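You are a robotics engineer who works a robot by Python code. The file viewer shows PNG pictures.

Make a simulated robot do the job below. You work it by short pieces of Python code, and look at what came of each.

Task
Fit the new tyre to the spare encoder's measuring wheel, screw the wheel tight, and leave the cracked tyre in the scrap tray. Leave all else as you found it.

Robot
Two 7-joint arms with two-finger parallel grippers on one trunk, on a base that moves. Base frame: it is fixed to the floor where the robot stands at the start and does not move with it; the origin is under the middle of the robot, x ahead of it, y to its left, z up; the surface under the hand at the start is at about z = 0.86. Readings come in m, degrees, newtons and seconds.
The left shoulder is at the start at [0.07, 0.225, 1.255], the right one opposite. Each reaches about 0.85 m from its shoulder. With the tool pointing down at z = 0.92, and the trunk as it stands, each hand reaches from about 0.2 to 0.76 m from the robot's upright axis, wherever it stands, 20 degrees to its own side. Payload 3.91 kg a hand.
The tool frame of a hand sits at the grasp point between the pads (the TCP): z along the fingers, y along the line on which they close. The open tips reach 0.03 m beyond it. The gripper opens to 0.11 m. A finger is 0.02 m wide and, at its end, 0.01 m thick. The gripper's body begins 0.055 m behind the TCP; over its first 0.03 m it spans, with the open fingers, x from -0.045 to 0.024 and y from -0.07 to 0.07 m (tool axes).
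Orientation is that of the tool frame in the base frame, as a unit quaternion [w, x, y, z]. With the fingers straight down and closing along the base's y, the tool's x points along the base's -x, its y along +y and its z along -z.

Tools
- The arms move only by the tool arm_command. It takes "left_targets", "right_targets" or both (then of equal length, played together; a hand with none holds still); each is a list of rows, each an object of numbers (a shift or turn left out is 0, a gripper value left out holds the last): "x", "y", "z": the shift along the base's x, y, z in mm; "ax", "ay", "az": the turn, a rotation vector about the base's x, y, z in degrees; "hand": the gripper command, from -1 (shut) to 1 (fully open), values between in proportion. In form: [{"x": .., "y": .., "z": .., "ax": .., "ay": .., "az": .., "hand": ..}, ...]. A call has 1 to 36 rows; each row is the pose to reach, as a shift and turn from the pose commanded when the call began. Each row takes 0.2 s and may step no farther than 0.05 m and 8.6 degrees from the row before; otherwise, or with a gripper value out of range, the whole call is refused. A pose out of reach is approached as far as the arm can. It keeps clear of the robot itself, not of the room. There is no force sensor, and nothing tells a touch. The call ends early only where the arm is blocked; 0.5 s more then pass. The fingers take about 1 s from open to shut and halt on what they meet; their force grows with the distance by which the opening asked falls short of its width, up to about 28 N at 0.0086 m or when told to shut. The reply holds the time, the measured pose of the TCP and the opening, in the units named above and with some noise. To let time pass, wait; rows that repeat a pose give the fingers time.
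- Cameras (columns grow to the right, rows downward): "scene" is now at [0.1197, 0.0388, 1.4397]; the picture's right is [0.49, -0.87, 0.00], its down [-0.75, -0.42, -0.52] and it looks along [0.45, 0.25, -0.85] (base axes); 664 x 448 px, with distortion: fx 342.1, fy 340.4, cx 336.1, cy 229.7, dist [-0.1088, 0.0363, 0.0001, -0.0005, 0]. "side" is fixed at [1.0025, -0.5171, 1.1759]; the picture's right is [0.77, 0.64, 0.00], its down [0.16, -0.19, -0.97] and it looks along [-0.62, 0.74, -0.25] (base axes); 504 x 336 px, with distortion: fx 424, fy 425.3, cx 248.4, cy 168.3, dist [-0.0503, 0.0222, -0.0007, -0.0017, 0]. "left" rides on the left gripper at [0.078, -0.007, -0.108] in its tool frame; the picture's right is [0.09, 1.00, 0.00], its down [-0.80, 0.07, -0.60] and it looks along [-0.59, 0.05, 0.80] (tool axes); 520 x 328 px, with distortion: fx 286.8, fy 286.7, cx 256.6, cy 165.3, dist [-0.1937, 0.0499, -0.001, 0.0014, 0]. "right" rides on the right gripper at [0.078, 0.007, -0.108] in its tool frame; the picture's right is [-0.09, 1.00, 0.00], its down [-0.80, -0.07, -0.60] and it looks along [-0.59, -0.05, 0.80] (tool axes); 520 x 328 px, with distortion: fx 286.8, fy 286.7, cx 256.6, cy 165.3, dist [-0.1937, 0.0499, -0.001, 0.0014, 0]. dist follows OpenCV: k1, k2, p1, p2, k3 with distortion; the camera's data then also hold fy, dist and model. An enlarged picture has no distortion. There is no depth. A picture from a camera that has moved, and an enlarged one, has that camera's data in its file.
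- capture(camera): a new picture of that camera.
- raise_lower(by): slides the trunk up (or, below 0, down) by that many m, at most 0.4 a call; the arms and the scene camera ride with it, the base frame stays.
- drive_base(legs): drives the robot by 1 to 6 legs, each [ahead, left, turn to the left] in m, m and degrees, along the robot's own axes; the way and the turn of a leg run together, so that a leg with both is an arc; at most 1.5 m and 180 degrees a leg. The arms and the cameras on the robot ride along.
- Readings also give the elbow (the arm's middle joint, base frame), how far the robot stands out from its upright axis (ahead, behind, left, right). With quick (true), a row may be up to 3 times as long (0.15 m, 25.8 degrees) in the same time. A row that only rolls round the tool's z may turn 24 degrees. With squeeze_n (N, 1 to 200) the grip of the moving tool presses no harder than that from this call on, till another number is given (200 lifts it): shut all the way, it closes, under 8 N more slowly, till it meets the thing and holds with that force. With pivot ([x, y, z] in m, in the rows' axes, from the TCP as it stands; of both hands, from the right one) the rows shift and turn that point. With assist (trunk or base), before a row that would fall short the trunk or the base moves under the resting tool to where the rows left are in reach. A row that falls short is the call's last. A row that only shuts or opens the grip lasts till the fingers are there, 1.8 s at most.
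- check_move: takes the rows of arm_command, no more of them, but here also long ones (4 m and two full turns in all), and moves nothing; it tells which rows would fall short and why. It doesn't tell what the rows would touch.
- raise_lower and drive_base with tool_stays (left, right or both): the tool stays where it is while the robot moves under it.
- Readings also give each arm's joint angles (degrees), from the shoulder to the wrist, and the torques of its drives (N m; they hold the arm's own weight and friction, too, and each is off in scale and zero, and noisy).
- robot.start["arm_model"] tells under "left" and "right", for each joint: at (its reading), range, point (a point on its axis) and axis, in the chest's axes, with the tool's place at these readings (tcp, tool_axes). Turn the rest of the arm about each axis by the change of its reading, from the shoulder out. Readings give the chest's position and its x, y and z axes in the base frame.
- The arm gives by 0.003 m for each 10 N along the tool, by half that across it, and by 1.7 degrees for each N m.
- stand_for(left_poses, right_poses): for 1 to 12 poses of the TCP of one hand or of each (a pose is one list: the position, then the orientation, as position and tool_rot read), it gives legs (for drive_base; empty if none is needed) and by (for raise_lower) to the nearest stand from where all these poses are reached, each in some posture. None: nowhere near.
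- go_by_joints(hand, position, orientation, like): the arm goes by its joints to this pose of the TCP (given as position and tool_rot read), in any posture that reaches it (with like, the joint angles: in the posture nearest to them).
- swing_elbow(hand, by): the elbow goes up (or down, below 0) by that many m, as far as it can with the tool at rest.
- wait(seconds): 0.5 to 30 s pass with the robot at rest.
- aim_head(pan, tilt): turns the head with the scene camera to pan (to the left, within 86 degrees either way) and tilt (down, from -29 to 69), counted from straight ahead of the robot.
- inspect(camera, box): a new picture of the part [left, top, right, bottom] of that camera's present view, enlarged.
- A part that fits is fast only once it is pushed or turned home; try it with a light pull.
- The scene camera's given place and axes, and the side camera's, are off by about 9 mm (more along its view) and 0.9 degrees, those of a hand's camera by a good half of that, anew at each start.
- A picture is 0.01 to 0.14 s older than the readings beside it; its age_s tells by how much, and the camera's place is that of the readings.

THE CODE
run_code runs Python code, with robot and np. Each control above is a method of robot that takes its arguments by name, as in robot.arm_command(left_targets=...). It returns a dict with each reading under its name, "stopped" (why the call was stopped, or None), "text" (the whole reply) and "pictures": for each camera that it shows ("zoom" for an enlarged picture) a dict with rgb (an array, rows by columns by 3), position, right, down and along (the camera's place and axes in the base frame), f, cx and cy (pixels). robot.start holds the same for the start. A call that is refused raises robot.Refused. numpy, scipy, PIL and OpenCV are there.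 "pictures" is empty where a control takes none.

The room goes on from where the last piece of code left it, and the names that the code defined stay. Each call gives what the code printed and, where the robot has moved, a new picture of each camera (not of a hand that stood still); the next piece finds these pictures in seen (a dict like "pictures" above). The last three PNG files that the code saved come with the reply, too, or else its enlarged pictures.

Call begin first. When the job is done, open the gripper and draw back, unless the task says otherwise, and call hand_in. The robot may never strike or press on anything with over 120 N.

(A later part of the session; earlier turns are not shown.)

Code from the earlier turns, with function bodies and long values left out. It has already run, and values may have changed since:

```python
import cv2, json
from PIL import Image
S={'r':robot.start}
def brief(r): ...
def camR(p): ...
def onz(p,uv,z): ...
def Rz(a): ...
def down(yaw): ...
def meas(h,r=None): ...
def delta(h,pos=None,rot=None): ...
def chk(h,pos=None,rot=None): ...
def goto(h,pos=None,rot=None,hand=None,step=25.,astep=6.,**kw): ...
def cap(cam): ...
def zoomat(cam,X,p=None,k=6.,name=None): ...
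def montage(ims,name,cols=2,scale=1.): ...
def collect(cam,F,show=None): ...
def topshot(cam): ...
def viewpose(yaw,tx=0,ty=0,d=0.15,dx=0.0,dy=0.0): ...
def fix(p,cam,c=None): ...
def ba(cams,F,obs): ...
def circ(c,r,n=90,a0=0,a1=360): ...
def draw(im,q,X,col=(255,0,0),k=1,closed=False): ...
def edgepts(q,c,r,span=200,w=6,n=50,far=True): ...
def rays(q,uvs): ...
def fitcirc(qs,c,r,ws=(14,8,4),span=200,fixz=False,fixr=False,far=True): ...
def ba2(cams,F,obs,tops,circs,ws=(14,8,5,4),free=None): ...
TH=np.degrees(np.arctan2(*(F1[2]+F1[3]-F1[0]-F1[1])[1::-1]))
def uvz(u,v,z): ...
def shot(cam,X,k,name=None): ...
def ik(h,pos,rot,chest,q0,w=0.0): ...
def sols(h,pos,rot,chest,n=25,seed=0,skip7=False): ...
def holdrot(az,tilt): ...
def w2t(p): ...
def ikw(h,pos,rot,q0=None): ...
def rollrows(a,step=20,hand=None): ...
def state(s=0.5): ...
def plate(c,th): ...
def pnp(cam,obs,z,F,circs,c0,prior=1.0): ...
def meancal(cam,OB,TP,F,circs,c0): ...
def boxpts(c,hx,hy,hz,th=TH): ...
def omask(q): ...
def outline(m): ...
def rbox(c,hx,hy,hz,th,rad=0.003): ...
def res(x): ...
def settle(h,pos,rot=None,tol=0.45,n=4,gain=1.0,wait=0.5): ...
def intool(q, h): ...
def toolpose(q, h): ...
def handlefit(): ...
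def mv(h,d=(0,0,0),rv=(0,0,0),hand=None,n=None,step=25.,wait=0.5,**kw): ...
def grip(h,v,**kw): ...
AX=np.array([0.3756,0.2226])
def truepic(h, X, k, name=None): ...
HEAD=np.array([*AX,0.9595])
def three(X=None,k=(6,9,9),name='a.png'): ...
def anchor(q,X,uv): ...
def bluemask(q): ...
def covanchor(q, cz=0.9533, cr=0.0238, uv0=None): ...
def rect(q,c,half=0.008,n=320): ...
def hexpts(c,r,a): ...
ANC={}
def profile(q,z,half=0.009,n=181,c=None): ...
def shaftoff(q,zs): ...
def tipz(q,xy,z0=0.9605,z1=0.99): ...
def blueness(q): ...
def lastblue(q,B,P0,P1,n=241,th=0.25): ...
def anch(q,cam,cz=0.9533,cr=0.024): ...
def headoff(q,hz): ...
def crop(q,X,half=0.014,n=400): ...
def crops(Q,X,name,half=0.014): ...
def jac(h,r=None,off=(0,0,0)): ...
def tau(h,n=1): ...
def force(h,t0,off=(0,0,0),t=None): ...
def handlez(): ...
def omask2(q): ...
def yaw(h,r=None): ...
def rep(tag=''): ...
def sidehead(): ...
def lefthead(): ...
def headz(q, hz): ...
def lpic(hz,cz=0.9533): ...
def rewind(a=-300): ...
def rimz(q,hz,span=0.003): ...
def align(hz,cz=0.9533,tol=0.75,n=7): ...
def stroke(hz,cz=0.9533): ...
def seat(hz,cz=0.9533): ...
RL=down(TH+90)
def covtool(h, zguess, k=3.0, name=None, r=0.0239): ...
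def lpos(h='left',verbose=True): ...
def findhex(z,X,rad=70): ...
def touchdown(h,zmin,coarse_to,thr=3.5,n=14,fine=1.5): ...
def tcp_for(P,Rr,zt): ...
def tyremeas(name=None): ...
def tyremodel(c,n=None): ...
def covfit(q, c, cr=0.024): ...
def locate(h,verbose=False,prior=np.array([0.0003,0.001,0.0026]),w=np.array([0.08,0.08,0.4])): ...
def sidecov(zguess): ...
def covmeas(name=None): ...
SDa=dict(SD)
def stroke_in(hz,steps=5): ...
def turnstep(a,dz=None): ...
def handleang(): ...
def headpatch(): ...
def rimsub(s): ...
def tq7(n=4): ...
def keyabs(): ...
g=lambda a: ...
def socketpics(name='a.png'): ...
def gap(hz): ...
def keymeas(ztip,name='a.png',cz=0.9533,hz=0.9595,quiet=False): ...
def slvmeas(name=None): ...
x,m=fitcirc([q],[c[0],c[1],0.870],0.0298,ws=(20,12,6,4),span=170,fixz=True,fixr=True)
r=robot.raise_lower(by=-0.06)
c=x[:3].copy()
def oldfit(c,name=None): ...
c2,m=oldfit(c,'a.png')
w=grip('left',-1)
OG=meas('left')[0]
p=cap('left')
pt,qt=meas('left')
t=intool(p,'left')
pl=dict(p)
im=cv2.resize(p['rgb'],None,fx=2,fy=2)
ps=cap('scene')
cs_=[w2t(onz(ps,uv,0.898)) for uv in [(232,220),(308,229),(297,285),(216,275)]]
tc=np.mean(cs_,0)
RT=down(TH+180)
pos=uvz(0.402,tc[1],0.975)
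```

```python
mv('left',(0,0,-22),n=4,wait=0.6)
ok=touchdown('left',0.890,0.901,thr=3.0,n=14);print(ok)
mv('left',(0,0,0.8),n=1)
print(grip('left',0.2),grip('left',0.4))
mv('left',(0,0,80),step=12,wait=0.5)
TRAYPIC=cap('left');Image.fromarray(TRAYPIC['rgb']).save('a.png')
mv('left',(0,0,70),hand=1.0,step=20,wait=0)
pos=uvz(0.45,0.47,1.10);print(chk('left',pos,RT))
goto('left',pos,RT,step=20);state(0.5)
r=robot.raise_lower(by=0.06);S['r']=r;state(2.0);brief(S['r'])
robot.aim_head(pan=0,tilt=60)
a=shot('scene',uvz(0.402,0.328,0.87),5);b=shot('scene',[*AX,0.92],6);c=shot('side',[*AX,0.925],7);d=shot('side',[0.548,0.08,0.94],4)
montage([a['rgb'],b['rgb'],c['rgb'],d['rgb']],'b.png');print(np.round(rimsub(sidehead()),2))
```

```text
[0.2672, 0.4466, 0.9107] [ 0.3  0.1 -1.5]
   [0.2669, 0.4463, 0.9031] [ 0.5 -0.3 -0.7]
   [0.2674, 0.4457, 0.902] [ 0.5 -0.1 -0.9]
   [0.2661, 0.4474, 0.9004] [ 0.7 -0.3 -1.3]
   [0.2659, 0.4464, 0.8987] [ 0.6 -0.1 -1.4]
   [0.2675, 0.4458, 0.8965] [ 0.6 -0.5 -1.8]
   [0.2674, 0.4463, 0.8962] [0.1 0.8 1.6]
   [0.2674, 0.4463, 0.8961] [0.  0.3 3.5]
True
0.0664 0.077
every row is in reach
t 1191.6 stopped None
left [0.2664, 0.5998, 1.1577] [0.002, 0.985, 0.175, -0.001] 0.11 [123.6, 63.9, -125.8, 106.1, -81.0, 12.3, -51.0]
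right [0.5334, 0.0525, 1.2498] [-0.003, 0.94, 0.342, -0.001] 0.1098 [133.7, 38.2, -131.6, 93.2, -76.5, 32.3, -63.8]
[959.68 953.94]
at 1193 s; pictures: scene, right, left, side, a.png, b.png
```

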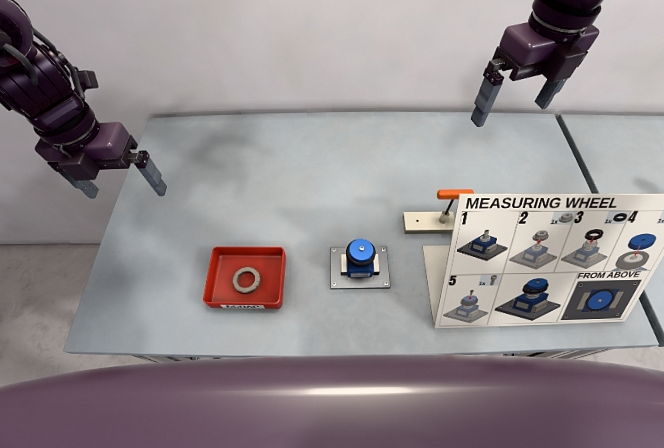

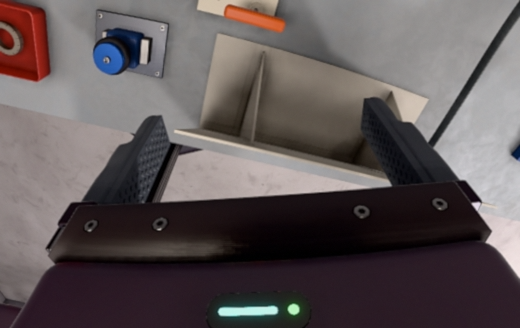

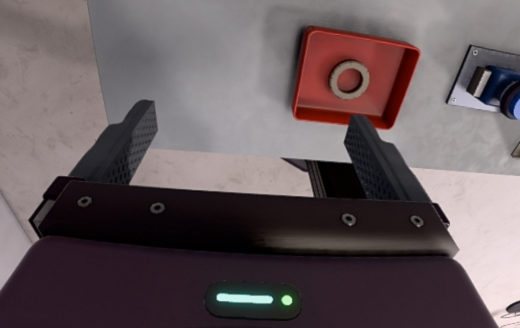

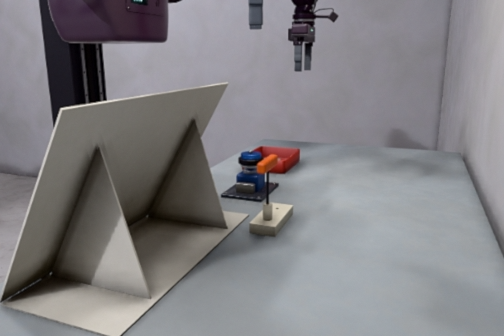

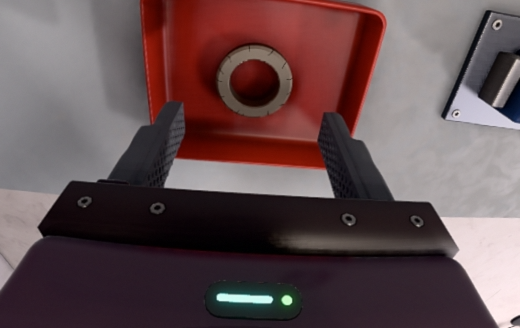

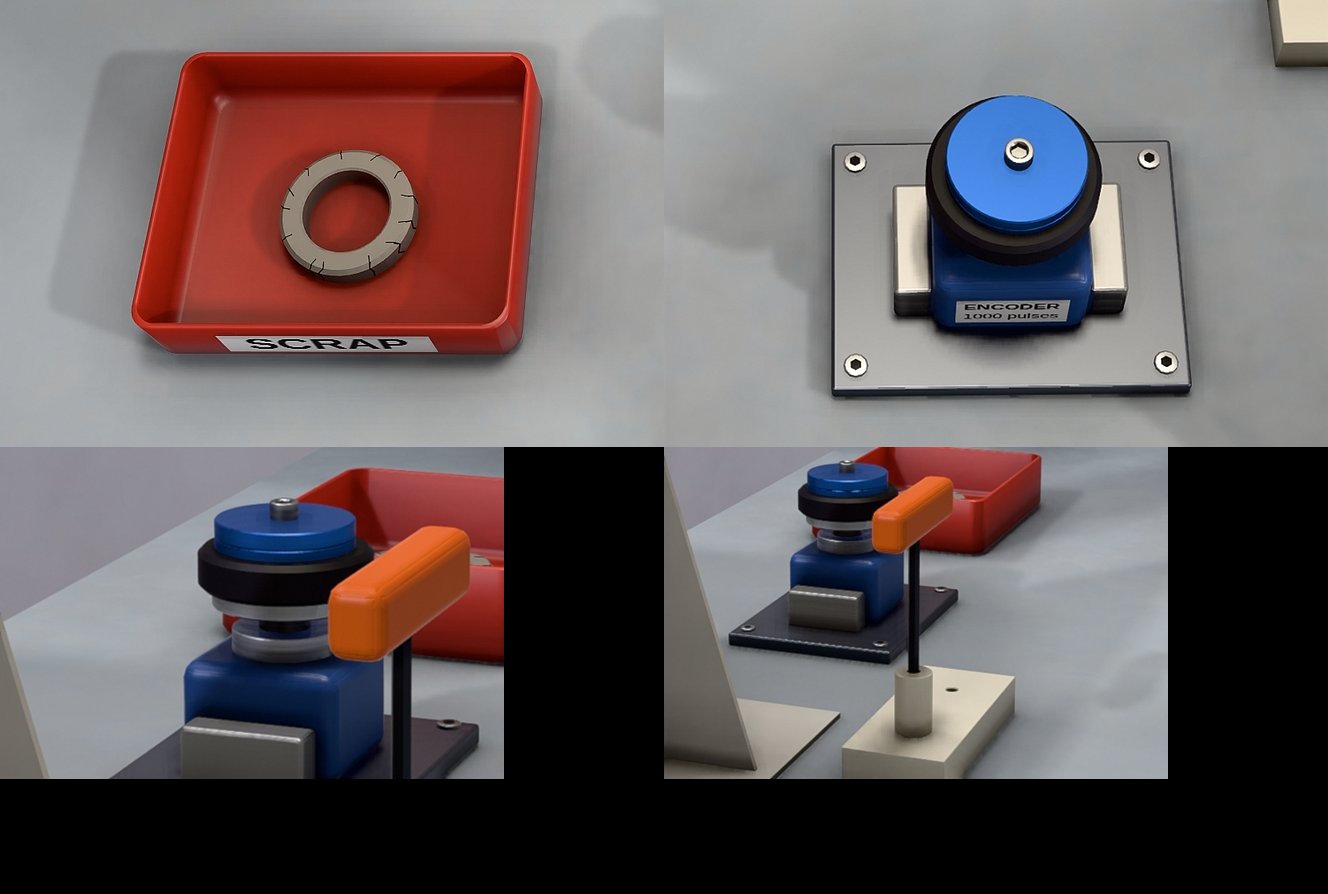

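```python
state(8.0)
s=shot('scene',HEAD,9);s['position']=s['position']+ANC['scene']
s=anch(shot('scene',HEAD,9),'scene')
im=rect(s,HEAD,0.007,420)
S4=sidehead()
montage([im,crop(SDa,HEAD-[0,0,0.012],0.034,420),crop(S4,HEAD-[0,0,0.012],0.034,420)],'a.png',cols=3)
print(np.round(rimsub(S4),2),'as found',np.round(rimsub(Pa0),2) if 'Pa0' in globals() else np.round(rimsub(SDa),2));brief(S['r'])
```

```text
[959.68 953.92] as found [960.06 954.18]
t 1200.7 stopped None
left [0.2664, 0.5998, 1.1577] [0.002, 0.985, 0.175, -0.001] 0.11 [123.6, 63.9, -125.8, 106.1, -81.0, 12.3, -51.0]
right [0.5334, 0.0525, 1.2498] [-0.003, 0.94, 0.342, -0.001] 0.1098 [133.7, 38.2, -131.6, 93.2, -76.5, 32.3, -63.8]
at 1201 s; pictures: scene, side, a.png
```

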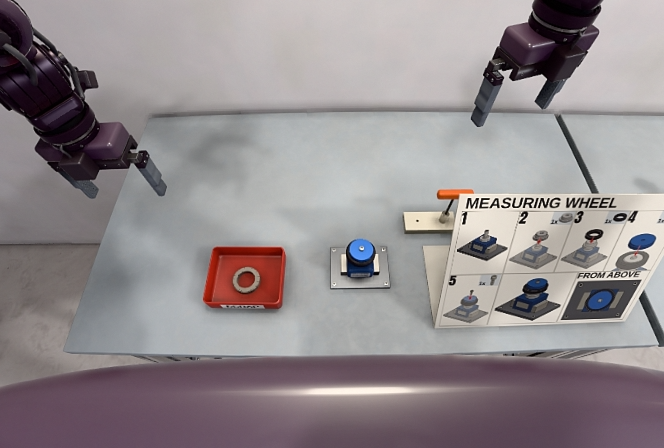

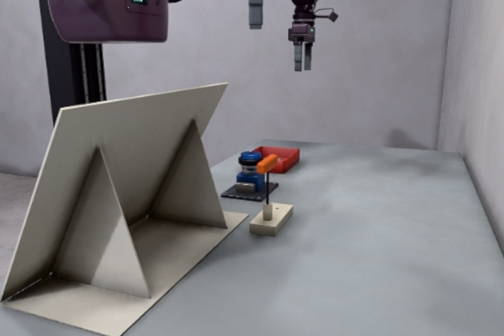

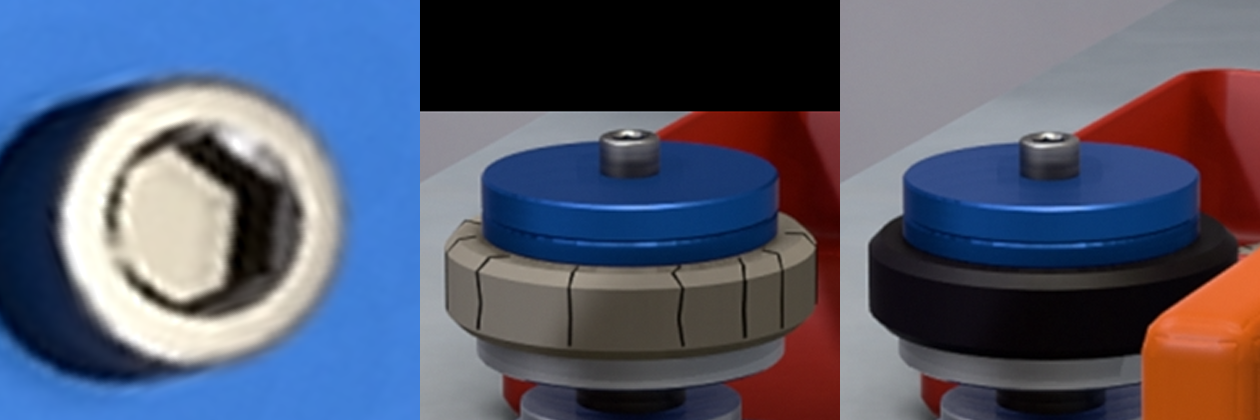

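Request:
hand_in()

```text
Handed in.
```

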